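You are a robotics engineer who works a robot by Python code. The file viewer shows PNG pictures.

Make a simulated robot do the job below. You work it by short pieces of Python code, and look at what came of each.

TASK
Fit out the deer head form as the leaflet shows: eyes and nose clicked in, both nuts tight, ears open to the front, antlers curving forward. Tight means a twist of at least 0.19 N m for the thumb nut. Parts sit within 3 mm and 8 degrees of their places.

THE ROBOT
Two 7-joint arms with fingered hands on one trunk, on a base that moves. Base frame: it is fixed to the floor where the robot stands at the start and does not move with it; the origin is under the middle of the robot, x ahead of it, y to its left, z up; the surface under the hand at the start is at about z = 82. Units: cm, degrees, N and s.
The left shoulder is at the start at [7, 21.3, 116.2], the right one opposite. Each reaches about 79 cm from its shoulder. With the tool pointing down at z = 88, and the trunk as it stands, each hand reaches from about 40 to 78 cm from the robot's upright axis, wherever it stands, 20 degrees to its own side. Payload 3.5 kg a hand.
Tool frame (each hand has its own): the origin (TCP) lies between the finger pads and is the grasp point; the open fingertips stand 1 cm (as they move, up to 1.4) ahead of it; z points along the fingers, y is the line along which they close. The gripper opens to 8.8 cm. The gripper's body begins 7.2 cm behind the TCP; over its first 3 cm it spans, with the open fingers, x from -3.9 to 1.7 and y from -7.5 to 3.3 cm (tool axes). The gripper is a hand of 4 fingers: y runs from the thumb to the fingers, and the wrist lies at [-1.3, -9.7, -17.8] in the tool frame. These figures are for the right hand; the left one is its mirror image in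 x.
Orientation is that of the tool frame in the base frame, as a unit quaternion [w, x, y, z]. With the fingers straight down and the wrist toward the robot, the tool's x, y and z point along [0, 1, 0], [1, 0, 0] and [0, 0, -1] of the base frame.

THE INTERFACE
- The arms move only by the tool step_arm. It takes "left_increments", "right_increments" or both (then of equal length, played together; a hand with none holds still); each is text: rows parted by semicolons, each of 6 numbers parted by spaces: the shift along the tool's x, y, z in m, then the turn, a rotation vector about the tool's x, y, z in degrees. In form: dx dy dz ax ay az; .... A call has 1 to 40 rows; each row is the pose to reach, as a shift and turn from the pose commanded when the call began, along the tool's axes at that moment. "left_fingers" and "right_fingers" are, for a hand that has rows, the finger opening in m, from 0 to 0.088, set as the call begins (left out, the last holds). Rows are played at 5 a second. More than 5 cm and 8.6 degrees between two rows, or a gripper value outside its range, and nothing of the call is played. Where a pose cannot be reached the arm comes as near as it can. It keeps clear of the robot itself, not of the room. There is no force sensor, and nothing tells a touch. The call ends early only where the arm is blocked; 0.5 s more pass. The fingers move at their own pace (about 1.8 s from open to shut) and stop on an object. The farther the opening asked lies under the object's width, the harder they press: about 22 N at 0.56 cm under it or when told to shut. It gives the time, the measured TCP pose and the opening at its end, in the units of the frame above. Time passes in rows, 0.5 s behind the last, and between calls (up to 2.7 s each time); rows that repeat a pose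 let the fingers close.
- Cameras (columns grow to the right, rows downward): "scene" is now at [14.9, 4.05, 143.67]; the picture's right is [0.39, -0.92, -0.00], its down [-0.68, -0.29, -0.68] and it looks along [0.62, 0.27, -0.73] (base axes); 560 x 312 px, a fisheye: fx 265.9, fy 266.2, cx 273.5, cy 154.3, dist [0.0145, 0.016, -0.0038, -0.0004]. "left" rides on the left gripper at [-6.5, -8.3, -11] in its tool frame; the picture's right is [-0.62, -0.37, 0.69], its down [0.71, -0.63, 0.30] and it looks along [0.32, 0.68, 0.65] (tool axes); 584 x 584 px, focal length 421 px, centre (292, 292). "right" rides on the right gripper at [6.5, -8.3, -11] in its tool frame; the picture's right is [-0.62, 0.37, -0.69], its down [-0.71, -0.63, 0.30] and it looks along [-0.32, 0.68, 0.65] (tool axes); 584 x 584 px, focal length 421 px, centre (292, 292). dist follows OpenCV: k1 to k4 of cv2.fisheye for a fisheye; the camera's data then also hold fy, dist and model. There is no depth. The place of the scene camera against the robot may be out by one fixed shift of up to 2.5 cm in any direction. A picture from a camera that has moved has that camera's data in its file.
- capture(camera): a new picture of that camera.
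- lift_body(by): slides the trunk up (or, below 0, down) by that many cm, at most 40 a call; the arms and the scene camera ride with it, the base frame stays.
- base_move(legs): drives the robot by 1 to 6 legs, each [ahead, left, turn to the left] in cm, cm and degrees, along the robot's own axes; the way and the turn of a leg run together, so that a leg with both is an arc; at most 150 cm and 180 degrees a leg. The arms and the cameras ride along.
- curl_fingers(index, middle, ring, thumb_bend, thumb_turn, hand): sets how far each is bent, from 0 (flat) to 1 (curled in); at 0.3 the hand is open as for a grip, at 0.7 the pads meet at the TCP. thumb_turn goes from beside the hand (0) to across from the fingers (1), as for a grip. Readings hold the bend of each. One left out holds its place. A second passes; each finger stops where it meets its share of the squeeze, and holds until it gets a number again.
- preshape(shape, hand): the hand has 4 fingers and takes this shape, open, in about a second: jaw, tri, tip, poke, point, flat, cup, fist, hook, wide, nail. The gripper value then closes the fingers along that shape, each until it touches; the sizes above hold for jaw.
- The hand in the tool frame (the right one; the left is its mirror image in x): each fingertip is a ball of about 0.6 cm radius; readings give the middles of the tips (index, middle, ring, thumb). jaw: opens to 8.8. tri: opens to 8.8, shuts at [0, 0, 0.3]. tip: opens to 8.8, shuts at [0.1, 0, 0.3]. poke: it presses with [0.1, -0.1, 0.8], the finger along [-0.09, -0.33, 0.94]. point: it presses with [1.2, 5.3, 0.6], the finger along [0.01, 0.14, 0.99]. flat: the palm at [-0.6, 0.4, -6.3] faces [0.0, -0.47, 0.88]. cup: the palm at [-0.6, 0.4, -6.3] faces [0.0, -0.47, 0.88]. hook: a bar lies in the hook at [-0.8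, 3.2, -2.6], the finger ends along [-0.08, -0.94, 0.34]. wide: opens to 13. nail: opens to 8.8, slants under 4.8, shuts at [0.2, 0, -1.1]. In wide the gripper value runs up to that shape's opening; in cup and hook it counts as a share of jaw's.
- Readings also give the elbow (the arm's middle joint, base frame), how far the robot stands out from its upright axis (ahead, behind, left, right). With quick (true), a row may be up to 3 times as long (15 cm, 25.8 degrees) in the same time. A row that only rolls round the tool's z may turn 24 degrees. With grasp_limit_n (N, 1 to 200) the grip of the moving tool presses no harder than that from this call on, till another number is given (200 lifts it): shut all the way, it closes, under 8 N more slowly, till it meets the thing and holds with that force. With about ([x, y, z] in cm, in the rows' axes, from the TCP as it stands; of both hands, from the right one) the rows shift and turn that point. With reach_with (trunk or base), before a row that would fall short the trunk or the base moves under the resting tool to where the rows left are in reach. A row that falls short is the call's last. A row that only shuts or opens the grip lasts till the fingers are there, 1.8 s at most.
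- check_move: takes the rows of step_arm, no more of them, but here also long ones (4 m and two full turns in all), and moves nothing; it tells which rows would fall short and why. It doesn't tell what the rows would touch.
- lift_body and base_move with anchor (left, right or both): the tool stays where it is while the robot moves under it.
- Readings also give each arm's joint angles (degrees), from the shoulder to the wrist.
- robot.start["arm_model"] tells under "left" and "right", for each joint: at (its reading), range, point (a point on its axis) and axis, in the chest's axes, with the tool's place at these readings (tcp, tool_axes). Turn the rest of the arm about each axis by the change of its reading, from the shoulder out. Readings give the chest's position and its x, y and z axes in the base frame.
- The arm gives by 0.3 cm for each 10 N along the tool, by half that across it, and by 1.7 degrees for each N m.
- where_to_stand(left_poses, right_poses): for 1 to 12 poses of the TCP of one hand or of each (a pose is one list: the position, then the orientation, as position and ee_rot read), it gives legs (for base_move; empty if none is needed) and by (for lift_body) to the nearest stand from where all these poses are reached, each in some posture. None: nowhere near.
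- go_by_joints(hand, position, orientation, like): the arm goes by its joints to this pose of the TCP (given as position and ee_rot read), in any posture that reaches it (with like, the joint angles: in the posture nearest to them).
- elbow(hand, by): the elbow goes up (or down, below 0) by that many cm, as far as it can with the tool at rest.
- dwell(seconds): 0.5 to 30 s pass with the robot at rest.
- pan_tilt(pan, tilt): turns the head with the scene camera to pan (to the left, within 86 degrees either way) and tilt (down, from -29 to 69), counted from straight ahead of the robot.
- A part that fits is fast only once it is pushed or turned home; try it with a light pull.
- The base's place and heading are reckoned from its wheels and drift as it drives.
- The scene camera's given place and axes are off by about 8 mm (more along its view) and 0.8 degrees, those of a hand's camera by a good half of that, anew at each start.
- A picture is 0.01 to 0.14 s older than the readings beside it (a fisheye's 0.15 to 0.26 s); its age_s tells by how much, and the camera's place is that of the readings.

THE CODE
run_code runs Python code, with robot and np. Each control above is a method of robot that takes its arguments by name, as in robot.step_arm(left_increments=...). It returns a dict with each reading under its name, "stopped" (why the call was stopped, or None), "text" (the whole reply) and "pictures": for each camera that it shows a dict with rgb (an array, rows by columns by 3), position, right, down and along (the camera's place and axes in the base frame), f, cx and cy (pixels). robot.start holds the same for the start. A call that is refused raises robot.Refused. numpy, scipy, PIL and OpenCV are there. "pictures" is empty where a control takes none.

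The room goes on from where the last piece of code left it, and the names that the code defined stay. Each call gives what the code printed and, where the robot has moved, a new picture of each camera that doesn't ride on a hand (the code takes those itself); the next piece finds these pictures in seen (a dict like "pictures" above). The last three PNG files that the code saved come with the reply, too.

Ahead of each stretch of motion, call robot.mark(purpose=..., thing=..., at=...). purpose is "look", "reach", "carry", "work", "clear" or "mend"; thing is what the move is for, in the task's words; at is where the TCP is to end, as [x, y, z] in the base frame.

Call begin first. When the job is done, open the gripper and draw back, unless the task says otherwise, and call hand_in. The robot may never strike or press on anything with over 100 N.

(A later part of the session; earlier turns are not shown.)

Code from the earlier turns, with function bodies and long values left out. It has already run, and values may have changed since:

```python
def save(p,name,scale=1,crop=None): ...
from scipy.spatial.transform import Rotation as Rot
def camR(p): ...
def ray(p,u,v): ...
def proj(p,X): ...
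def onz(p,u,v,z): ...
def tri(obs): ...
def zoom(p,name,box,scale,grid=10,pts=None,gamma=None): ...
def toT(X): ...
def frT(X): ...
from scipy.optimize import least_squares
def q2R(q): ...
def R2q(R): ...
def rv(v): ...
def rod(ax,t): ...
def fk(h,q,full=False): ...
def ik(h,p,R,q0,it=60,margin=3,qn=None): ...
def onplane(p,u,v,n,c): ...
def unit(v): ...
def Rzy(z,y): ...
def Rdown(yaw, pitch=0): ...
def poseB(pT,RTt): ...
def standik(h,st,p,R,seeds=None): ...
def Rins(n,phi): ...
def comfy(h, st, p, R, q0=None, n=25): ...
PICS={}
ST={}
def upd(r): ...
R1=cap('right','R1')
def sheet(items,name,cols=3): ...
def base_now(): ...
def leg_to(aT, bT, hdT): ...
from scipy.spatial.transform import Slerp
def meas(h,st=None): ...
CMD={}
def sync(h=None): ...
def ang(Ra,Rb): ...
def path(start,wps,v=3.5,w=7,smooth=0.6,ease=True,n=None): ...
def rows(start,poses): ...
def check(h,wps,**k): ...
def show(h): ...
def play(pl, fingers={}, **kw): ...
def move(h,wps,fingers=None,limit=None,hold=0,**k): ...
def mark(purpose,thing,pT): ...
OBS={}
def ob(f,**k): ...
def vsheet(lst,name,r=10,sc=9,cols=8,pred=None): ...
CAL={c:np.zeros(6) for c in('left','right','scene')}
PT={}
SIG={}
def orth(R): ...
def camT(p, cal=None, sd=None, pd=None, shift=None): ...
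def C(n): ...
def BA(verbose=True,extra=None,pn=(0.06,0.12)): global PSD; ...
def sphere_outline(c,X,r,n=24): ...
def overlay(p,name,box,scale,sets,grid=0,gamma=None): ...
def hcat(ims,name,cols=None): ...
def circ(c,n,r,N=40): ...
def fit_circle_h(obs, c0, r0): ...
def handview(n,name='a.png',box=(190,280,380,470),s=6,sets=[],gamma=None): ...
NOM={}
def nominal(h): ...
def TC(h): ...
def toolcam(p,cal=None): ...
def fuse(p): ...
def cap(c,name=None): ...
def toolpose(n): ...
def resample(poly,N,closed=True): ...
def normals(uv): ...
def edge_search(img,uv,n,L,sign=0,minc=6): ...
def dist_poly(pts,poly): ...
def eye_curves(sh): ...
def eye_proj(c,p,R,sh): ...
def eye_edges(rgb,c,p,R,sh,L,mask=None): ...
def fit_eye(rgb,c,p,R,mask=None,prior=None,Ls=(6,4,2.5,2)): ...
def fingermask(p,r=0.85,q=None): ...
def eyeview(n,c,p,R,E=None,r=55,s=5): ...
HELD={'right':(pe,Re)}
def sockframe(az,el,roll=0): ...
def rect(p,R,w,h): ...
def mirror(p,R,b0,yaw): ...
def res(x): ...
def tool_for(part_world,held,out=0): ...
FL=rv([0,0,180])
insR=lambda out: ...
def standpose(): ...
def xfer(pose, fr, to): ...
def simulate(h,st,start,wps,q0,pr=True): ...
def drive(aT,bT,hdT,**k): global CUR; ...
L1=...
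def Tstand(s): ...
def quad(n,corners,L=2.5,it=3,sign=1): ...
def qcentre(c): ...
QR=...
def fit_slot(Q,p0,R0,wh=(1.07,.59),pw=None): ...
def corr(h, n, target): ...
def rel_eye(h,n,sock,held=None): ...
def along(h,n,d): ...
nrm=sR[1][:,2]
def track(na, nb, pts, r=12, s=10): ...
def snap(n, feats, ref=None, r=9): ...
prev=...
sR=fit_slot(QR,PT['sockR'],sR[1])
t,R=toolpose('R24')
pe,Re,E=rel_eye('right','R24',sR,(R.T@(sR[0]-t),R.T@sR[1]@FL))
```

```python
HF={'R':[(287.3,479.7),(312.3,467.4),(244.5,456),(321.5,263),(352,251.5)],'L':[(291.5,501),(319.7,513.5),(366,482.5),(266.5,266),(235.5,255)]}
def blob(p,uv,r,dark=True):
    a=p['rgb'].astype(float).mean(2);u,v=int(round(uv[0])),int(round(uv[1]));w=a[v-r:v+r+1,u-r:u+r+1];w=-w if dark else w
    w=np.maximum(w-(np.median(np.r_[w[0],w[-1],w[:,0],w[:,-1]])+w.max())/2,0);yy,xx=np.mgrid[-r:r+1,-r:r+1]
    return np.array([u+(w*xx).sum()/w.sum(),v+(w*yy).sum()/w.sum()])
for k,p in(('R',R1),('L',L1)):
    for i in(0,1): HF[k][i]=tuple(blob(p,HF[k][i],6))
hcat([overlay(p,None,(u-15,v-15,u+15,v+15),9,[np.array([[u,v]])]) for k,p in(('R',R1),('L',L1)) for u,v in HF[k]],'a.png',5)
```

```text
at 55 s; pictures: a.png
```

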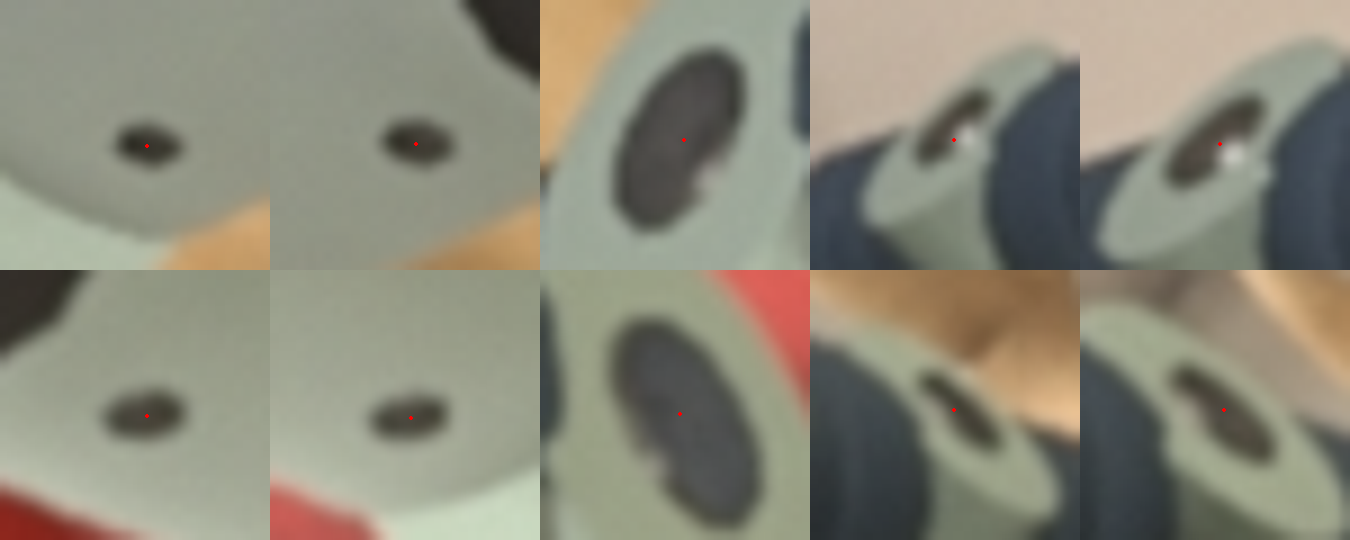

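```python
HF['R'][2:]=[(244,456),(321.5,261.7),(351.5,251.2)];HF['L'][2:]=[(366.5,483.5),(267.2,266.2),(235.5,255.5)]
HX=[.35,.35,.7,1.2,1.35]
def TCc(h,c):
    o,R=NOM[h];R2_=R@rv(c[3:]);return dict(position=o+R@c[:3],right=R2_[:,0],down=R2_[:,1],along=R2_[:,2],f=421.3,cx=292.,cy=292.)
def extra(g):
    qr,ql=TCc('right',g(('c','right'))),TCc('left',g(('c','left')))
    X=np.array([onplane(qr,*uv,[1,0,0],x) for uv,x in zip(HF['R'],HX)])*[-1,1,1]
    return ((proj(ql,X)-np.array(HF['L']))/0.9).ravel()
_BA=BA
def BA(verbose=False,**k): _BA(verbose,extra=extra,**k)
BA();print(extra(lambda k:CAL[k[1]]),PT['pup1'],PT['eblkBR'],PT['eblkFR'])
e1=PT['pup1'].copy()
print(CMD['left'])
wpl=[([46,23,108],Rdown(30)),([e1[0],e1[1],96],Rdown(50)),([e1[0],e1[1],84.3],Rdown(50))]
check('left',wpl)
```

```text
rms 2.526893949838976 prior rms 0.459028852057218 it 11
  outlier baseBL L0 [-2.1   0.19]
  outlier pup1 R5 [1.9  0.81]
  outlier antRtip R5 [-0.23  2.02]
left [-0.27  0.   -0.02  0.22  0.44  0.8 ] +- [0.11 0.09 0.1  0.16 0.17 0.13]
right [-0.13 -0.05 -0.97 -0.61 -0.05  0.67] +- [0.11 0.09 0.08 0.13 0.11 0.12]
[ 29.88   2.62 -32.19 -24.87  -4.53 -10.15   0.33  -0.59   0.92  -0.58] [49.78 25.54 85.79] [51.71  6.95 84.58] [47.32  6.8  84.36]
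(array([ 40.27,  17.16, 120.25]), array([[-0.1,  1. , -0. ],
       [ 1. ,  0.1,  0. ],
       [ 0. , -0. , -1. ]]))
13 rows: every row is in reach
left fingertips at the last pose, as now bent (base frame): [[38.9, 46.5, 84.1], [37.6, 47.0, 84.0], [36.2, 47.5, 84.3], [35.3, 37.3, 84.2]]
at 55 s; pictures: scene
```

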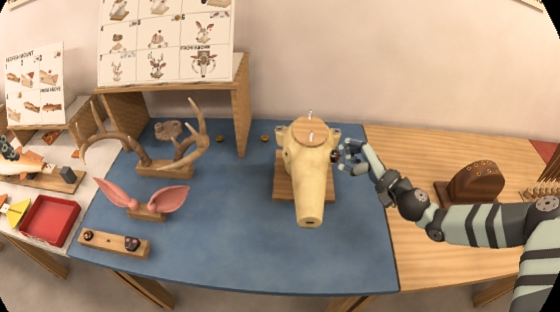

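```python
HF['L'][0],HF['L'][1]=HF['L'][1],HF['L'][0]
BA();print(extra(lambda k:CAL[k[1]]),PT['pup1'],PT['eblkBR'],PT['eblkFR'])
tips=[(-.5,4.9,.2),(.9,5,.3),(2.3,5,0),(0,-5,.1)]
overlay(L1,'a.png',(180,230,440,570),3.5,[np.vstack([sphere_outline(TC('left'),t,0.6) for t in tips])])
```

```text
rms 0.48613945520184243 prior rms 0.4658654245723066 it 2
  outlier baseBL L0 [-1.97  0.11]
  outlier pup1 R5 [1.89 0.8 ]
  outlier antRtip R5 [-0.24  2.11]
left [-0.28 -0.02  0.32  0.32  0.41  0.77] +- [0.11 0.09 0.09 0.15 0.16 0.13]
right [-0.13 -0.05 -1.   -0.57 -0.04  0.69] +- [0.11 0.09 0.08 0.13 0.11 0.11]
[ 0.35  0.64  0.1   0.2  -1.01 -1.09  0.28  0.08 -0.01 -0.21] [50.06 25.56 85.71] [51.94  7.01 84.56] [47.55  6.86 84.33]
at 55 s; pictures: a.png
```

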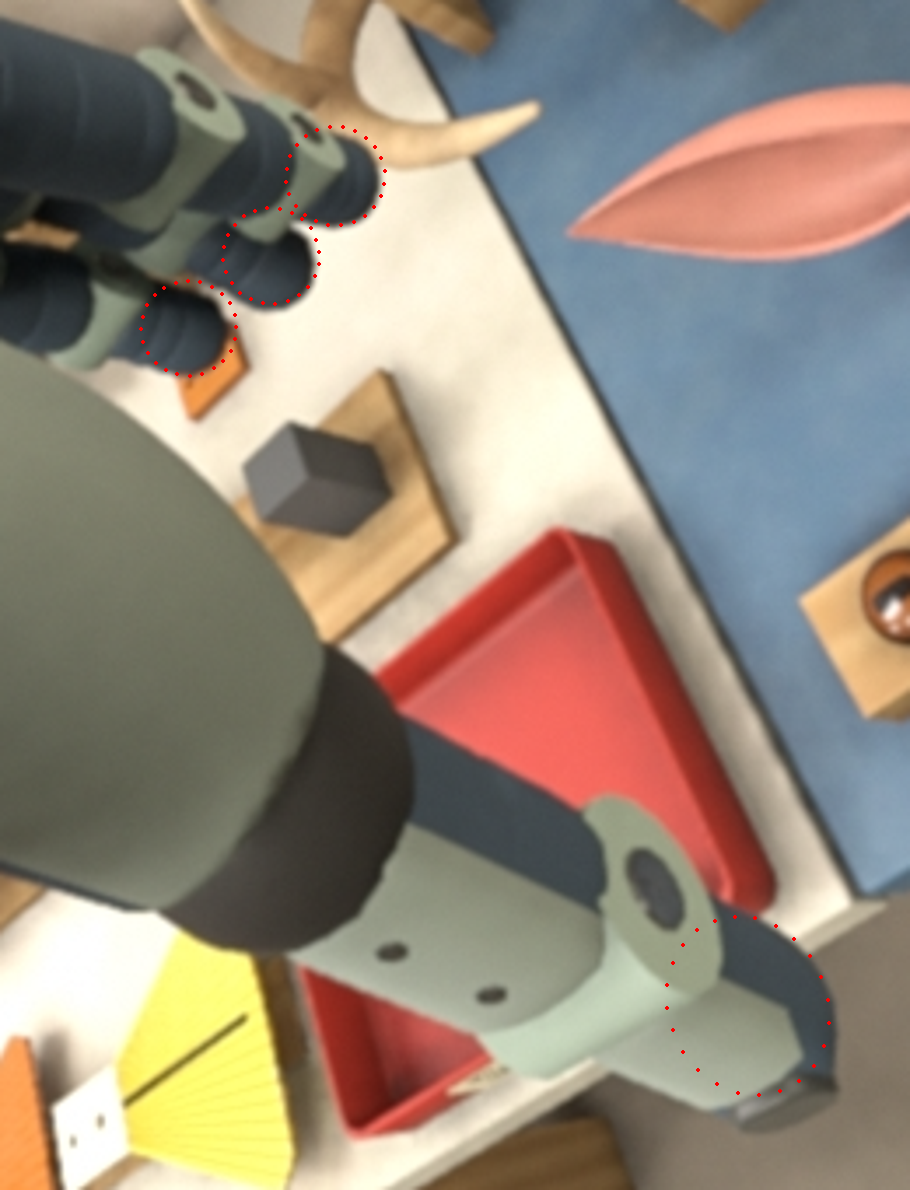

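```python
e1=PT['pup1'].copy()
mark('reach','eye',[e1[0],e1[1],84.2])
upd(robot.preshape(shape='nail',hand='left'))
pr=path(CMD['right'],[along('right',nrm,3),(np.array([61,-49,103.]),CMD['right'][1])],v=2.0)
pl=path(CMD['left'],[([45,22,109],Rdown(28)),([e1[0]-0.5,e1[1],97],Rdown(48))])
play({'left':pl,'right':pr},{'left':4.2,'right':4.0},grasp_limit_n=22)
L2=cap('left','L2');R26=cap('right','R26')
move('left',[([e1[0],e1[1],88],Rdown(50))])
L3=cap('left','L3')
zoom(L2,'a.png',(0,0,584,584),2,20);zoom(L3,'b.png',(0,0,584,584),2,20);zoom(R26,'c.png',(0,0,584,584),2,20)
```

```text
left at [49.33 25.6  97.1 ] err [-0.24  0.04  0.1 ] rot err [ 0.19 -0.12 -0.23] open 4.29 q [128.5, -5.5, -56.5, 114.1, -33.0, 9.7, 24.3]
right at [ 60.91 -48.89 102.94] err [-0.09  0.11 -0.06] rot err [0.09 0.07 0.15] open 3.96 q [117.0, 86.8, 28.0, 111.6, -34.3, -16.0, -52.0]
left at [50.14 25.71 88.07] err [0.08 0.15 0.07] rot err [ 0.16  0.04 -0.26] open 4.29 q [115.5, -2.5, -49.1, 109.5, -25.7, 19.5, 33.1]
at 61 s; pictures: scene, a.png, b.png, c.png
```

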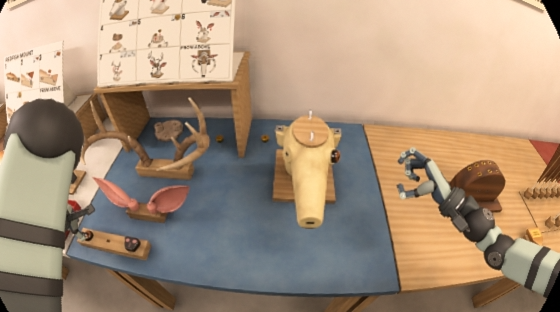

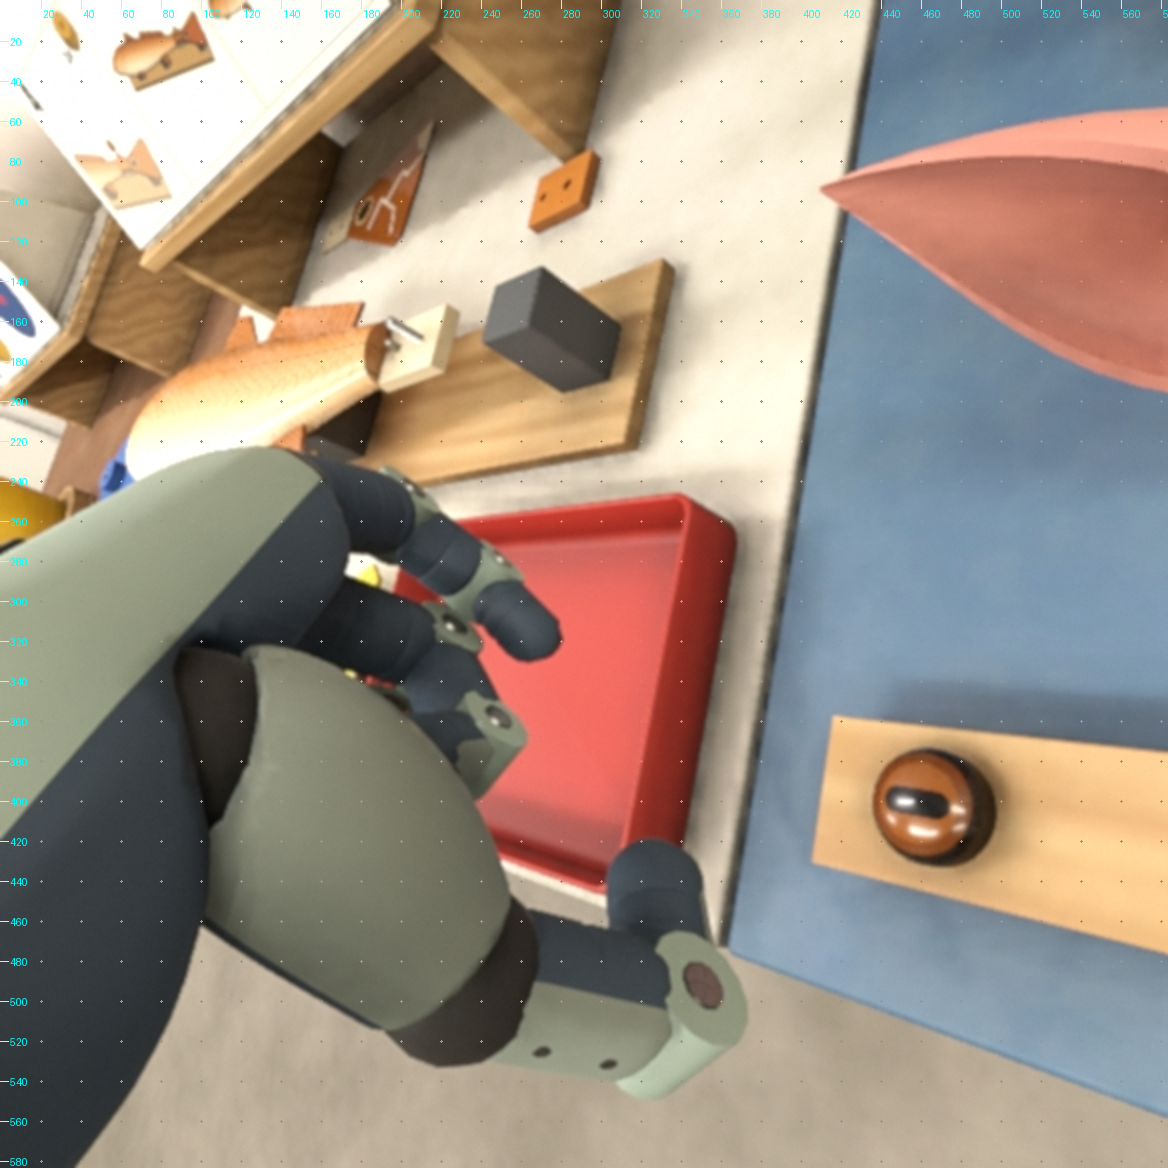

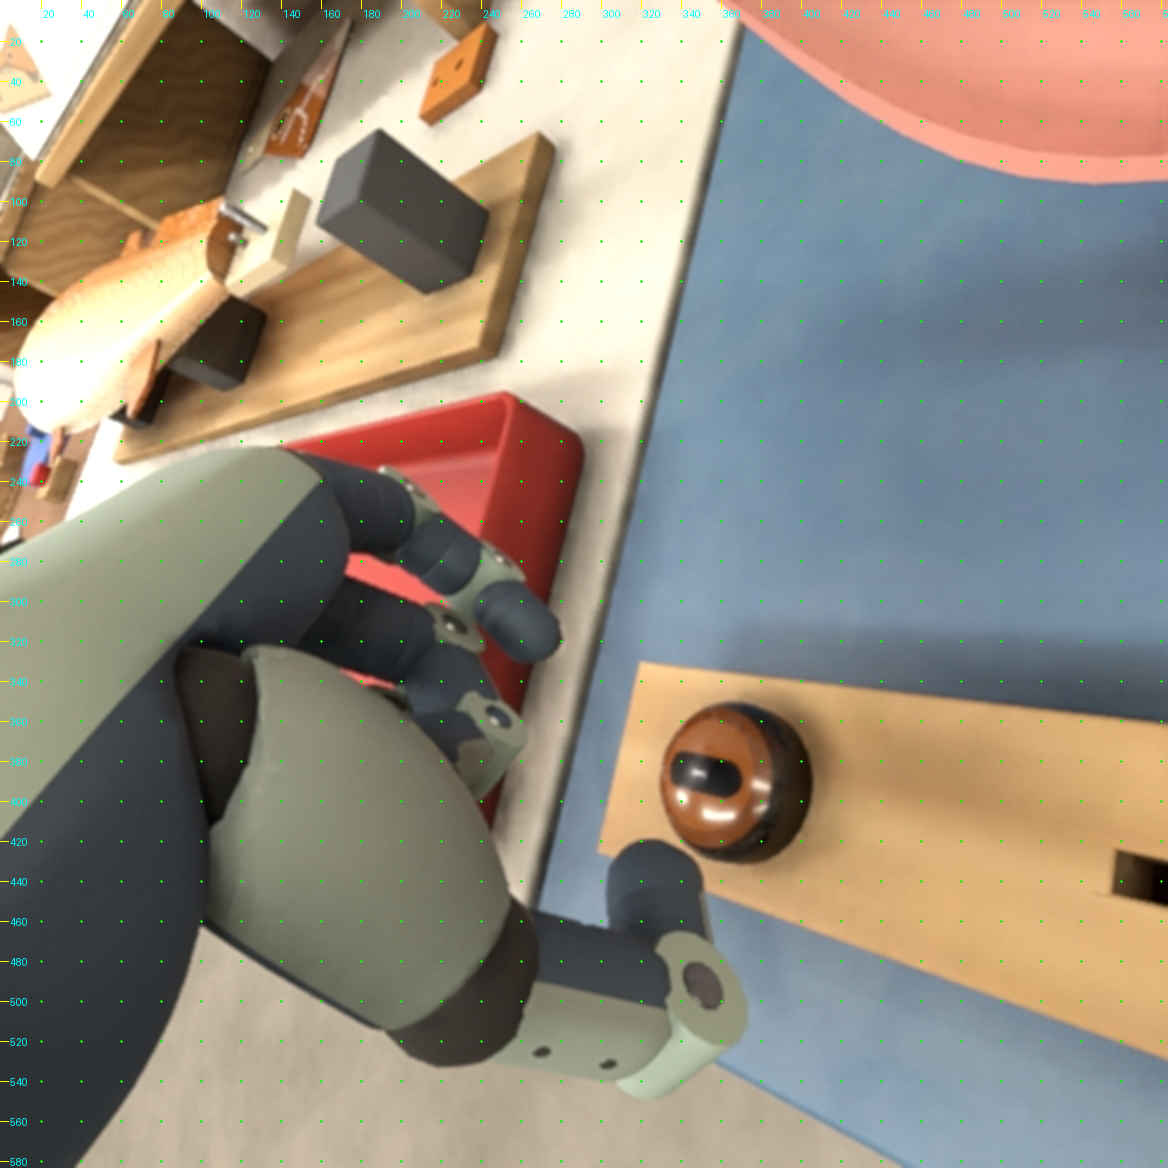

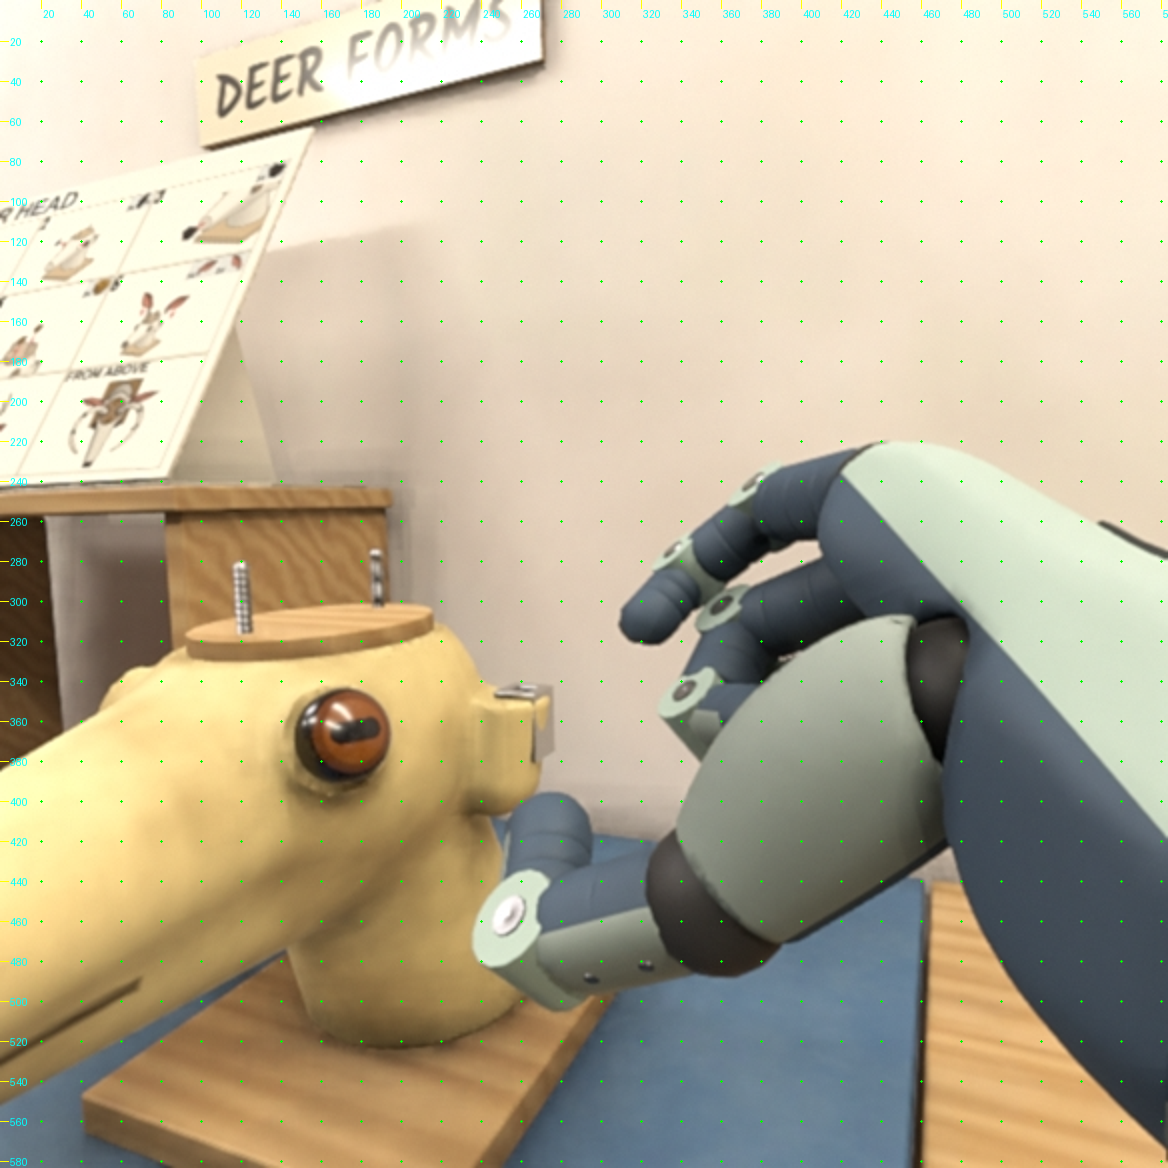

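```python
ob('eblkBL',L1=(407.3,401),L2=(415.7,357),L3=(319,330),L0=(496,461));ob('eblkFL',L2=(405,430.3),L3=(298,425.3),L1=(427,434.5));ob('earLtip',L2=(409,93.5))
ob('cubeT',L2=(270,132.5),L3=(189,63),L1=(263,350));ob('tabFL',L2=(364,474),L1=(423,486),L0=(571,562))
for n in('L2','L3'):
    p,R,E,rms=fit_eye(PICS[n]['rgb'],C(n),np.r_[e1[:2],84.4],rv([0,0,90]),fingermask(PICS[n]),Ls=(8,5,3,2));print(n,p,R[:,2],R[:,0],rms)
    ob('eye1b',**{n:proj(C(n),p)})
for n in('R6','R7'):
    p,R,E,rms=fit_eye(PICS[n]['rgb'],C(n),np.r_[e1[:2],84.4],rv([0,0,90]),None,Ls=(8,5,3,2));print(n,p,R[:,2],R[:,0],rms)
    ob('eye1b',**{n:proj(C(n),p)})
SIG['eye1b']=.4;SIG['tabFL']=1.5;SIG['cubeT']=1
BA();print(PT['eye1b'],PT['eblkBL'],PT['eblkFL'])
t,R=toolpose('L3');print(t,R.T@(PT['eye1b']-t),ST['left_fingertips'])
```

```text
L2 [49.99 25.69 84.39] [-0.   -0.02  1.  ] [0.02 1.   0.02] 0.22283918910743802
L3 [49.98 25.63 84.56] [-0. -0.  1.] [0.02 1.   0.  ] 0.30343723010798135
R6 [50.04 25.56 84.54] [-0.01 -0.    1.  ] [0.01 1.   0.  ] 0.22210694176163506
R7 [50.03 25.54 84.5 ] [-0.   -0.01  1.  ] [0.01 1.   0.01] 0.26346892873470895
rms 0.4892873084063241 prior rms 0.45089186206318593 it 3
  outlier baseBL L0 [-2.16  0.13]
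  outlier tabFL L1 [ 3.08 -0.47]
  outlier pup1 R5 [1.95 0.82]
  outlier antRtip R5 [-0.24  2.11]
left [-0.3  -0.02  0.31  0.3   0.44  0.76] +- [0.1  0.08 0.08 0.14 0.14 0.11]
right [-0.12 -0.04 -1.   -0.58 -0.04  0.67] +- [0.1  0.07 0.08 0.12 0.1  0.11]
[49.97 25.59 84.62] [52.21 29.01 84.73] [47.82 29.11 84.65]
[50.07 25.64 88.15] [ 0.04 -0.11  3.52] [[-0.05, 2.75, -1.1], [0.76, -0.29, -3.99], [2.1, -0.62, -4.59], [-0.02, -2.84, -1.25]]
at 61 s; pictures: none, as the robot has not moved
```

```python
def tshift(h,d,R=None): return (CMD[h][0]+CMD[h][1]@np.array(d,float),CMD[h][1] if R is None else R)
move('left',[tshift('left',[.14,-.11,2.6]),tshift('left',[.14,-.11,3.68])],v=1.3)
L4=cap('left','L4');t,R=toolpose('L4')
pe,Re,E,rms=fit_eye(L4['rgb'],TC('left'),np.array([-.1,0,-.15]),R.T@rv([0,0,89]),fingermask(L4));print(t,pe,Re[:,2],rms,ST['left_fingertips'])
eyeview('L4',TC('left'),pe,Re,E,90,5).save('a.png')
```

```text
left at [49.8  25.5  84.29] err [-0.08 -0.07 -0.03] rot err [ 0.16  0.04 -0.26] open 4.29 q [109.2, -1.3, -46.8, 106.9, -23.3, 23.5, 36.3]
[49.82 25.63 84.35] [-0.09  0.05 -0.18] [ 0.01  0.01 -1.  ] 0.33093822150021224 [[-0.05, 2.75, -1.1], [0.76, -0.29, -3.99], [2.1, -0.62, -4.59], [-0.02, -2.84, -1.25]]
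at 62 s; pictures: scene, a.png
```

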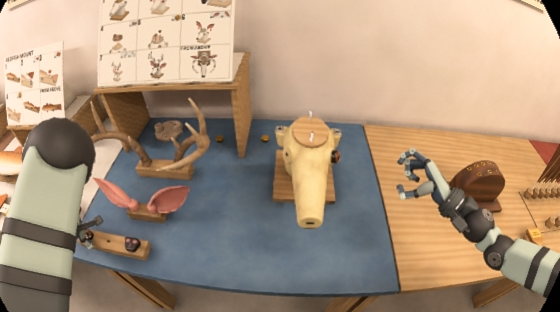

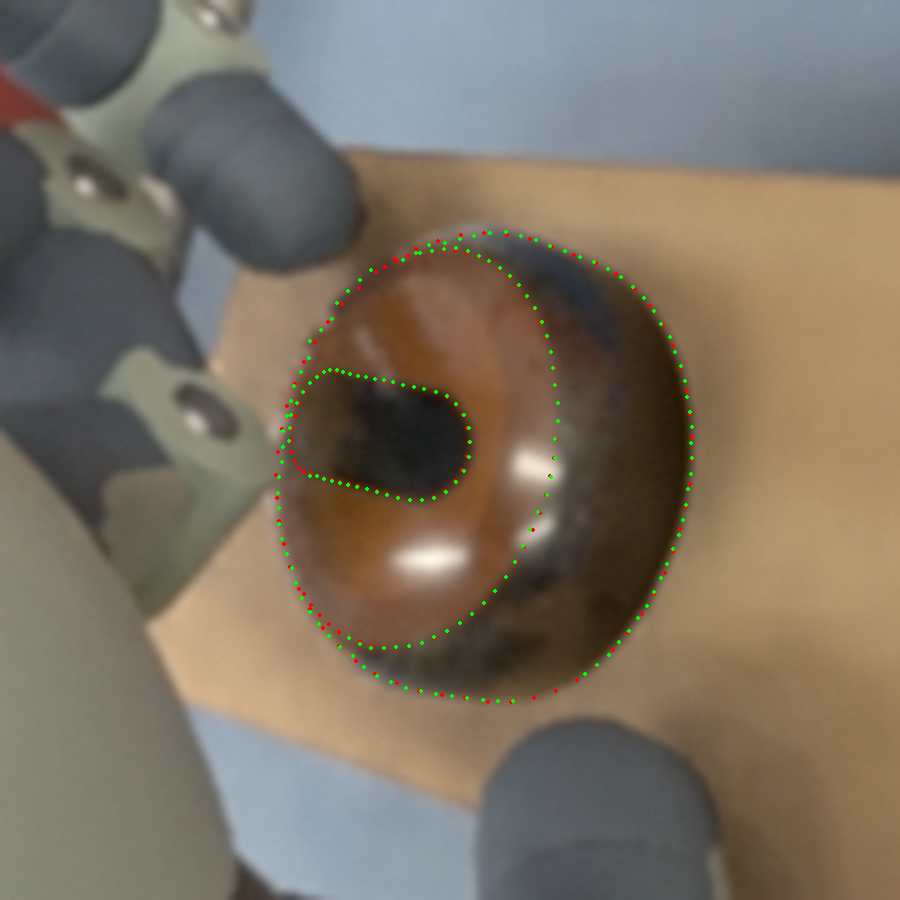

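```python
move('left',[tshift('left',[0,0.05,0.17])],v=1)
move('left',[CMD['left']],fingers=0,limit=5,hold=5)
L5=cap('left','L5');pe,Re,E,rms=fit_eye(L5['rgb'],TC('left'),pe,Re,fingermask(L5));print(pe,Re[:,2],rms,ST['left_fingertips'])
if 2.2<ST['left_opening']<3.1:
    mark('carry','eye',[50,25.6,88])
    move('left',[(CMD['left'][0]+[0.05,0,3.0],CMD['left'][1])],v=0.55)
    L6=cap('left','L6');pe,Re,E,rms=fit_eye(L6['rgb'],TC('left'),pe,Re,fingermask(L6));print(pe,Re[:,2],Re[:,0],rms,ST['left_fingertips'])
    eyeview('L6',TC('left'),pe,Re,E,90,5).save('a.png')
```

```text
left at [49.94 25.62 84.32] err [0.03 0.01 0.17] rot err [ 0.16  0.04 -0.26] open 4.29 q [109.1, -1.2, -46.7, 106.5, -23.2, 23.4, 36.5]
left at [49.93 25.6  84.37] err [ 0.01 -0.01  0.22] rot err [ 0.16  0.04 -0.26] open 2.47 q [109.1, -1.2, -46.7, 106.5, -23.2, 23.4, 36.4]
[-0.13 -0.06 -0.22] [ 0.01  0.01 -1.  ] 0.3090080033673926 [[-0.15, 1.76, -1.08], [0.67, -0.35, -4.71], [2.14, -0.52, -5.27], [-0.18, -2.04, -1.17]]
left at [49.91 25.62 87.03] err [-0.05  0.01 -0.12] rot err [ 0.16  0.04 -0.26] open 2.49 q [113.6, -2.3, -48.7, 109.1, -25.4, 21.0, 33.9]
[-0.13 -0.08 -0.24] [ 0.   -0.01 -1.  ] [ 0.66  0.75 -0.01] 0.32454928928133064 [[-0.15, 1.76, -1.08], [0.67, -0.35, -4.71], [2.14, -0.52, -5.27], [-0.18, -2.04, -1.17]]
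at 67 s; pictures: scene, a.png
```

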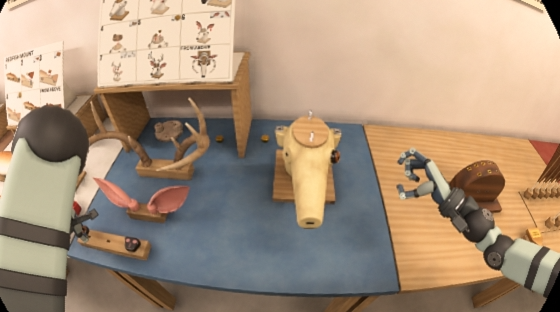

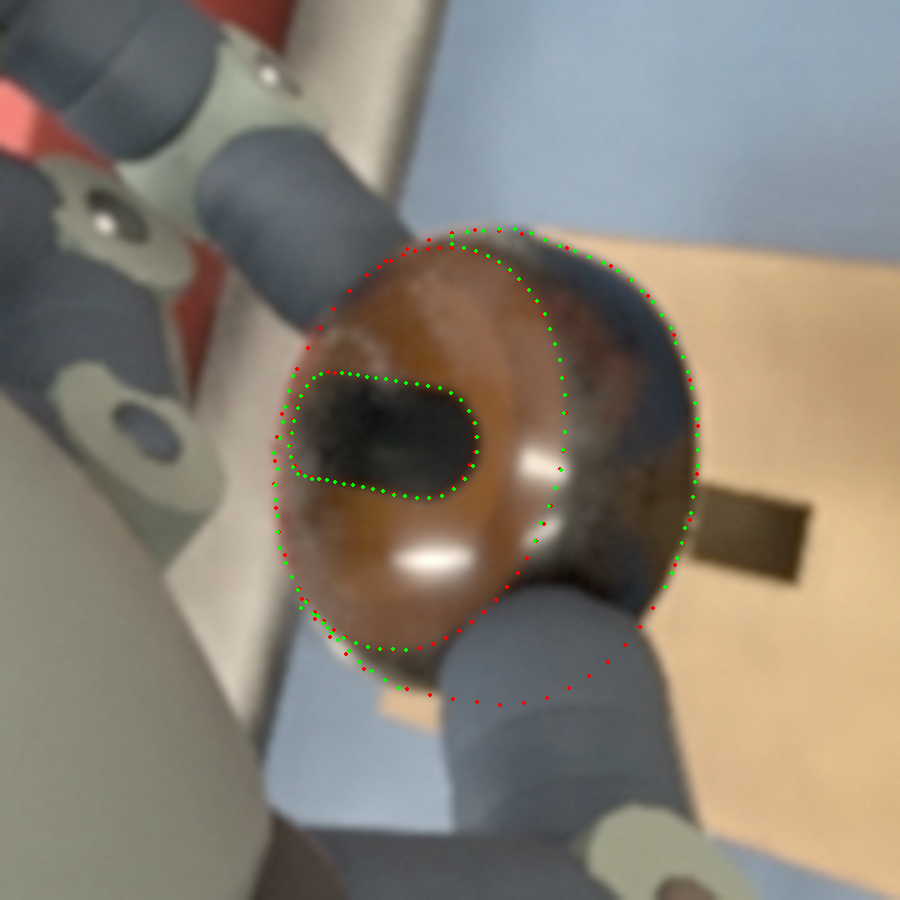

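```python
HELD['left']=(pe,Re)
sR=fit_slot(QR,PT['sockR'],sR[1])
yawF=np.degrees(np.arctan2(*(PT['studBb']+PT['studBt']-PT['studFb']-PT['studFt'])[[1,0]]));print('form yaw',yawF,np.degrees(np.arctan2(*(PT['sockL']-PT['sockR'])[[1,0]]))-90)
sL=(PT['sockL'].copy(),mirror(*sR,-32,yawF)[1]);print(sL)
insL=lambda out:tool_for((sL[0],sL[1]@FL),HELD['left'],out)
def sl(Ra,Rb,t): return Slerp([0,1],Rot.from_matrix([Ra,Rb]))(t).as_matrix()
R0_=CMD['left'][1];fin=insL(7);print(fin,ang(R0_,fin[1]))
wp=[([49,24.5,94],R0_),([49,8,100],sl(R0_,fin[1],.3)),([52,-10,103],sl(R0_,fin[1],.62)),([60,-18,104],sl(R0_,fin[1],.88))]
o=simulate('left',standpose(),CMD['left'],wp+[fin,insL(0)],ST['left_joint angles'])
check('left',wp+[fin,insL(0)])
for k in('antRtip','antRg3','antRg2','antLtip','earRtip'):print(k,PT[k])
```

```text
slot [ 68.78 -37.09  99.6    0.02   0.47  -0.16   1.03   0.53] 0.6031395571334875
form yaw -0.573930990187489 -0.693620617359386
(array([ 68.92, -26.55,  99.61]), array([[-0.92,  0.15, -0.36],
       [-0.39, -0.3 ,  0.87],
       [ 0.02,  0.94,  0.34]]))
(array([ 66.61, -20.6 , 101.84]), array([[ 0.49,  0.79,  0.35],
       [ 0.48,  0.09, -0.87],
       [-0.72,  0.6 , -0.34]])) 94.26606278916145
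[116.  -3. -50. 110. -26.  19.  33.] 0.0 [ 41.  -1. 128.]
[134. -10. -51. 129. -41.  22.  18.] 0.0 [ 36.  -5. 135.]
[128. -21. -63. 142. -82.  30.  -0.] 0.71 [ 38. -10. 133.]
[136.  -9. -31. 142. -82.  41. -19.] 1.89 [ 36.  -5. 136.]
[120.   6.  -3. 117. -82.  43. -35.] 0.0 [ 40.   2. 129.]
[103.  -1.   7.  81. -70.  42. -19.] 0.0 [ 43.  -2. 120.]
[102.  -2.   8.  79. -68.  43. -17.] 0.0 [ 43.  -3. 120.]
22 rows: left hand would fall short: row 10, 11, 12, 13, 14 (row 10: joint 4 at its end (1 is at the shoulder); short by 3.5 cm and 6.0 degrees; another posture of the arm reaches the last pose; with reach_with the robot looks for a place from which the rows are in reach)
left fingertips at the last pose, as now bent (base frame): [[74.5, 1.7, 101.1], [70.9, 4.0, 100.5], [70.8, 5.2, 99.5], [71.8, 0.4, 98.9]]
antRtip [ 60.09   0.62 102.46]
antRg3 [ 68.13  -5.02 108.36]
antRg2 [ 75.14  -3.91 110.13]
antLtip [ 60.35  21.33 102.51]
earRtip [62.89 -4.09 93.91]
at 67 s; pictures: scene
```

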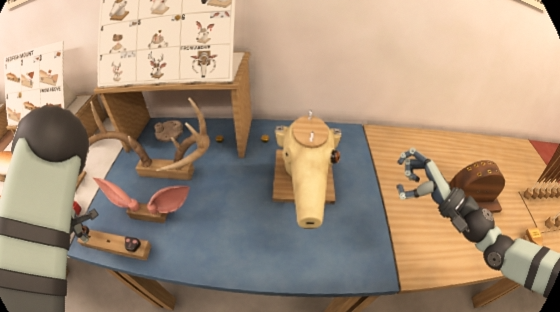

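```python
sL=(PT['sockL'].copy(),sockframe(115-.6,20));fin=insL(7)
wp=[([50.5,24.5,91.5],R0_),([53,8,93],sl(R0_,fin[1],.15)),([55,-9,95],sl(R0_,fin[1],.4)),([61,-17.5,100],sl(R0_,fin[1],.8))]
o=simulate('left',standpose(),CMD['left'],wp+[fin,insL(0)],ST['left_joint angles'])
check('left',wp+[fin,insL(0)])
```

```text
[115.  -4. -49. 110. -26.  19.  34.] 0.0 [ 41.  -1. 127.]
[126. -19. -43. 124. -28.  24.  37.] 0.0 [ 39.  -9. 131.]
[139. -21. -17. 134. -15.  36.  43.] 0.01 [ 35. -12. 136.]
[140. -17.  -1. 134. -15.  54.  38.] 0.01 [ 35. -11. 136.]
[121.  -4.  -8. 119. -77.  55. -25.] 0.01 [ 40.  -3. 129.]
[106.  -2.   0.  86. -77.  47. -22.] 0.0 [ 43.  -2. 122.]
[103.  -5.   4.  80. -69.  48. -16.] 0.0 [ 43.  -4. 120.]
23 rows: every row is in reach
left fingertips at the last pose, as now bent (base frame): [[74.5, 1.7, 101.1], [70.8, 3.9, 100.5], [70.6, 5.2, 99.6], [71.8, 0.3, 98.8]]
at 67 s; pictures: scene
```

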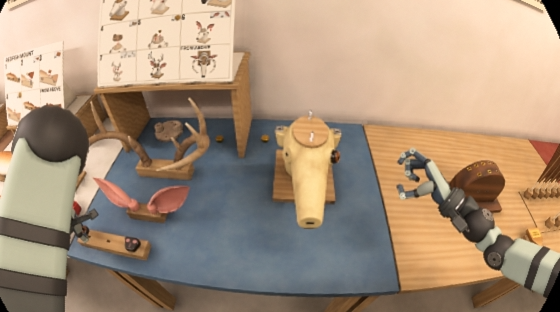

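```python
from scipy.interpolate import CubicSpline
ANT={'R':{'L0':[(402,199),(388,178),(379,152),(375,125),(380,100),(392,77),(410,58),(433,45),(455,44),(472,55),(479,72),(479.5,91)],
'R5':[(258,91),(275,80),(295,67),(320,53),(350,45),(380,50),(410,65),(438,90),(462,120),(478,148),(490,168)],
'R2':[(20,252),(50,246),(78,255),(98,277),(107,303),(100,335),(82,358),(55,370),(25,378),(0,380)],
'L1':[(443,141),(436,120),(433,95),(437,65),(450,38),(470,17),(540,10),(535,40),(525,63),(515,81)]},
'L':{'R3':[(110,462),(130,450),(148,433),(160,408),(164,380),(158,348),(140,325),(115,313),(85,310),(55,315),(25,328),(0,340)],
'L1':[(384,200),(365,194),(340,190),(315,194),(295,205),(279,225),(273,245),(280,264),(297,272),(315,268),(331,261)],
'L0':[(367,271),(348,268),(328,272),(305,282),(287,300),(277,320),(278,342),(292,354),(315,352),(342,337),(368,315)],
'R4':[(217,182),(227,160),(231,135),(230,108),(222,82),(205,57),(185,42),(168,45),(165,70),(175,102),(195,138),(215,166),(232.5,186.5)]}}
ob('antRbase',L0=(402,199),L1=(443,141),R5=(258,91),R4=(283,234));ob('antLbase',L0=(367,271),L1=(384,200),R3=(110,462),R4=(217,182));SIG['antRbase']=SIG['antLbase']=3
BA();print(PT['antRbase'],PT['antLbase'])
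mid_=(PT['antRbrow']+PT['antLbrow'])/2;nm=unit((PT['antLbrow']-PT['antRbrow'])*[1,1,0]+(PT['antLg2']-PT['antRg2'])*[1,1,0])
mir=lambda X:X-2*np.outer((np.atleast_2d(X)-mid_)@nm,nm)
c0=np.array([PT['antRbase'],[76.5,4,92],[77.5,1,97],[76,-3.5,100],[69,-5.5,102],[63,-3,102.3],PT['antRtip']])
def curve(cp,N=120): return CubicSpline(np.linspace(0,1,len(cp)),cp)(np.linspace(0,1,N))
def res(x):
    cp=np.vstack([c0[0],x.reshape(-1,3),c0[-1]]);cv=curve(cp,300);o=[]
    for sd_,cc in(('R',cv),('L',mir(cv))):
        for n,pts in ANT[sd_].items(): o+=list(np.linalg.norm(np.array(pts)[:,None]-proj(CC[n],cc)[None],axis=2).min(1))
    d=np.linalg.norm(np.diff(cp,axis=0),axis=1)
    return np.r_[o,(d-d.mean())*2]
CC={n:C(n) for n in('L0','L1','R2','R3','R4','R5')}
s=least_squares(res,c0[1:-1].ravel(),diff_step=1e-3);cpR=np.vstack([c0[0],s.x.reshape(-1,3),c0[-1]]);print(cpR,np.sqrt(np.mean(s.fun**2)),mid_,nm)
beam=curve(cpR,25);print(beam[::2])
for k in('antRbrow','antRg2','antRg3','earRtip','earLtip','shelfRt','legRFL','skHF','skHB','pedL','pedR','nut1','nut2','nosL','nosR','noseS'):print(k,PT[k])
```

```text
rms 0.4848258049605757 prior rms 0.4510542665329937 it 2
  outlier baseBL L0 [-2.16  0.13]
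  outlier tabFL L1 [ 3.09 -0.47]
  outlier antLbase L1 [-0.7  2.2]
  outlier pup1 R5 [1.95 0.82]
  outlier antRtip R5 [-0.24  2.12]
left [-0.3  -0.02  0.31  0.3   0.44  0.76] +- [0.1  0.08 0.08 0.14 0.14 0.11]
right [-0.12 -0.04 -1.   -0.58 -0.04  0.67] +- [0.1  0.07 0.08 0.12 0.1  0.11]
[76.71  5.24 86.21] [76.62 16.21 86.34]
[[ 76.71   5.24  86.21]
 [ 77.51   3.45  90.88]
 [ 78.29   0.03  94.53]
 [ 76.43  -4.47  97.29]
 [ 71.71  -7.02  99.11]
 [ 65.55  -5.39 100.6 ]
 [ 60.09   0.62 102.46]] 1.9154666959236122 [75.68 10.75 97.7 ] [ 0.02  1.   -0.  ]
[[ 76.71   5.24  86.21]
 [ 76.92   4.54  88.69]
 [ 77.51   3.45  90.88]
 [ 78.1    1.95  92.82]
 [ 78.29   0.03  94.53]
 [ 77.75  -2.25  96.03]
 [ 76.43  -4.47  97.29]
 [ 74.36  -6.17  98.29]
 [ 71.71  -7.02  99.11]
 [ 68.69  -6.77  99.85]
 [ 65.55  -5.39 100.6 ]
 [ 62.59  -2.91 101.44]
 [ 60.09   0.62 102.46]]
antRbrow [75.53  3.83 97.75]
antRg2 [ 75.14  -3.91 110.13]
antRg3 [ 68.13  -5.02 108.36]
earRtip [62.89 -4.09 93.9 ]
earLtip [63.19 25.83 94.01]
shelfRt [ 83.44 -13.78 108.85]
legRFL [ 84.57 -11.76  82.02]
skHF [92.72 16.07 83.19]
skHB [100.69  16.91  83.12]
pedL [96.32 20.05 85.4 ]
pedR [97.13 12.94 85.31]
nut1 [91.97 -4.02 83.51]
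nut2 [ 92.74 -19.46  83.59]
nosL [50.31 11.61 86.46]
nosR [50.27  9.52 86.45]
noseS [ 53.64 -31.61  95.85]
at 67 s; pictures: none, as the robot has not moved
```

```python
def caps(a,b,ra,rb=None,step=0.8):
    a,b=np.array(a,float),np.array(b,float);rb=ra if rb is None else rb;n=max(int(np.linalg.norm(b-a)/step)+1,2);t=np.linspace(0,1,n)[:,None]
    return np.c_[a+t*(b-a),ra+t*(rb-ra)]
def mirS(S): return np.c_[mir(S[:,:3]),S[:,3]]
bm=curve(cpR,50);antR=np.vstack([np.c_[bm,np.interp(np.linspace(0,1,50),[0,.1,.5,.8,1],[1.6,1.25,1.05,.85,.35])],caps([77.7,2.9,92],PT['antRbrow'],.7,.3),caps([76.4,-4.5,97.3],[76.3,-5.2,104],.9,.65),caps([76.3,-5.2,104],PT['antRg2'],.65,.3),caps([69.5,-6.9,99.7],PT['antRg3'],.85,.3)])
def earS(k,tip):
    k=np.array(k,float);d=tip-k;u=unit(np.cross(d,[1,0,0]));u*=np.sign(u[2]);S=[caps(k-[0,0,1],k+[0,0,.7],1.4)]
    for t in np.linspace(.1,1,14):
        w=3.4*np.sin(np.pi*t**.85)**.8 if t<1 else 0
        for s_ in np.linspace(-1,1,5): S.append([[*(k+t*d+s_*w*u+np.array([(.9-1.8*s_**2)*w/3.4,0,0])),.5]])
    return np.vstack(S)
ENV={'antR':antR,'antL':mirS(antR),'earR':earS([61,7.8,87],PT['earRtip']),'earL':earS([61,13.8,87],PT['earLtip']),
 'form':np.vstack([caps([74,-31.8,97.5],[76,-31.8,97.5],5.6),caps([72,-31.8,98],[55.8,-31.7,96],4.6,2.5),caps([77,-31.8,95],[80,-31.8,86],5,5.8),caps([78,-24.8,98.5],[78,-39,98.5],1.6),caps(PT['studFb'],PT['studFt'],.3),caps(PT['studBb'],PT['studBt'],.3),caps([69,-26.2,99.7],[68.7,-37.5,99.7],1.6)])}
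BOX={'table':([42,-200,70],[105,200,82]),'wall':([104.3,-200,0],[120,200,300]),'shelf':([83.4,-13.9,107.3],[105,34.5,109]),'leaflet':([85,-13,109],[105,33,145]),'legR':([84.5,-13.2,82],[105,-11.6,108]),'legL':([85,31.3,82],[105,33,108]),
 'antblk':([74.6,1.6,82],[79,20,85.7]),'earblk':([59,5.2,82],[63,16.4,85.1]),'eyeblk':([47.5,6.8,82],[52.2,29.1,84.6]),'fbase':([68,-40.3,82],[87.2,-23.3,83.5])}
def handS(h,opening=4.5,shape='jaw'):
    o=opening/2+.6;S=[]
    for x in(.5,-.9,-2.3):
        S+=[caps([x,o,.2],[x,o*.5+2.8,-3.3],.65,.8),caps([x,o*.5+2.8,-3.3],[x*1.1,3.0,-7],.8,1)]
        S+=[caps([x*.6-.4,2.2,-7],[x*.5-.6,-3.5,-11],1.7,2.3)]
    S+=[caps([0,-o,.2],[0,-o*.4-3,-2.4],.7,.85),caps([0,-o*.4-3,-2.4],[0,-4.6,-5],.85,1.1),caps([0,-4.6,-5.5],[-.5,-5.4,-9],1.3,2.2),caps([-1.2,-4.5,-11],[-1.26,-7,-14.2],3.2,3.4)]
    S+=[caps([6.5,-8.3,-11],[7.2,-9.8,-12.4],2.2),caps([6,-9.5,-13],[0,-7,-14],1.2)]
    S=np.vstack(S)
    if h=='left': S[:,0]*=-1
    return S
def robotS(h,st,q,pose,**k):
    Rc=rv([0,0,st[2]]);pts=fk(h,q,True)[2]@Rc.T+[st[0],st[1],st[3]];H=handS(h,**k);H[:,:3]=H[:,:3]@pose[1].T+pose[0]
    return {'hand':H,'wrist':caps(pts[5],pts[4],3.9,3.9,1.2),'fore':caps(pts[4],pts[3],3.9,4.8,1.5),'upper':caps(pts[3],pts[1],5,5.5,3)}
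def clear(S,skip=(),env=None,box=None):
    out={}
    for k,E in (env or ENV).items():
        if k in skip: continue
        out[k]=(np.linalg.norm(S[:,None,:3]-E[None,:,:3],axis=2)-S[:,None,3]-E[None,:,3]).min()
    for k,(lo,hi) in (box or BOX).items():
        if k in skip: continue
        d=np.maximum(np.array(lo)-S[:,:3],S[:,:3]-hi);out[k]=(np.linalg.norm(np.maximum(d,0),axis=1)+np.minimum(d.max(1),0)-S[:,3]).min()
    return out
def clearance(h,st,start,wps,q0,skip=(),extraS=None,thr=4,**k):
    ps=path(start,wps);o=simulate(h,st,start,wps,q0,False);best={}
    for i,(pose,(q,e)) in enumerate(zip(ps,o)):
        RS=robotS(h,st,q,pose,**k)
        if extraS is not None: RS['held']=np.c_[extraS[:,:3]@pose[1].T+pose[0],extraS[:,3]]
        for part,S in RS.items():
            for kk,d in clear(S,skip).items():
                if d<best.get((part,kk),(thr,))[0]: best[(part,kk)]=(round(float(d),1),i)
    print('clearance',best,'of',len(ps),'ik err',round(max(e for q,e in o),2));return o
clearance('left',standpose(),CMD['left'],wp+[fin],ST['left_joint angles'],skip=('eyeblk',))
```

```text
clearance {('hand', 'earR'): (3.7, 8), ('hand', 'antR'): (3.7, 9)} of 21 ik err 0.01
at 67 s; pictures: none, as the robot has not moved
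```

```python
mark('carry','eye',insL(0)[0])
move('left',wp,v=3,w=6.5);L7=cap('left','L7')
move('left',[fin],v=2.5,w=6.5);L8=cap('left','L8')
zoom(L7,'a.png',(0,0,584,584),2,20);zoom(L8,'b.png',(0,0,584,584),2,20)
for n in('L7','L8'):print(proj(C(n),rect(*sL,1.02,.53)),proj(C(n),np.array([PT[k] for k in('studFt','studFb','studBt','studBb','earSL')])))
```

```text
left at [ 60.74 -17.46  99.98] err [-0.26  0.04 -0.02] rot err [-0.04 -0.1  -0.3 ] open 2.43 q [119.7, 8.5, 1.9, 120.0, -70.6, 50.0, -34.3]
left at [ 66.21 -20.83 101.84] err [-0.21 -0.13 -0.04] rot err [ 0.07 -0.28 -0.2 ] open 2.42 q [106.2, 15.3, 14.8, 95.5, -71.5, 31.9, -36.3]
[[450.84 284.89]
 [435.43 282.26]
 [433.6  291.41]
 [448.92 294.36]] [[514.97 173.37]
 [514.18 218.35]
 [445.43 175.44]
 [445.73 209.1 ]
 [359.24 260.97]]
[[421.69 392.97]
 [401.56 389.44]
 [399.85 400.97]
 [420.04 404.96]] [[476.99 270.28]
 [478.71 319.01]
 [392.78 274.48]
 [393.66 310.07]
 [300.99 363.24]]
at 72 s; pictures: scene, a.png, b.png
```

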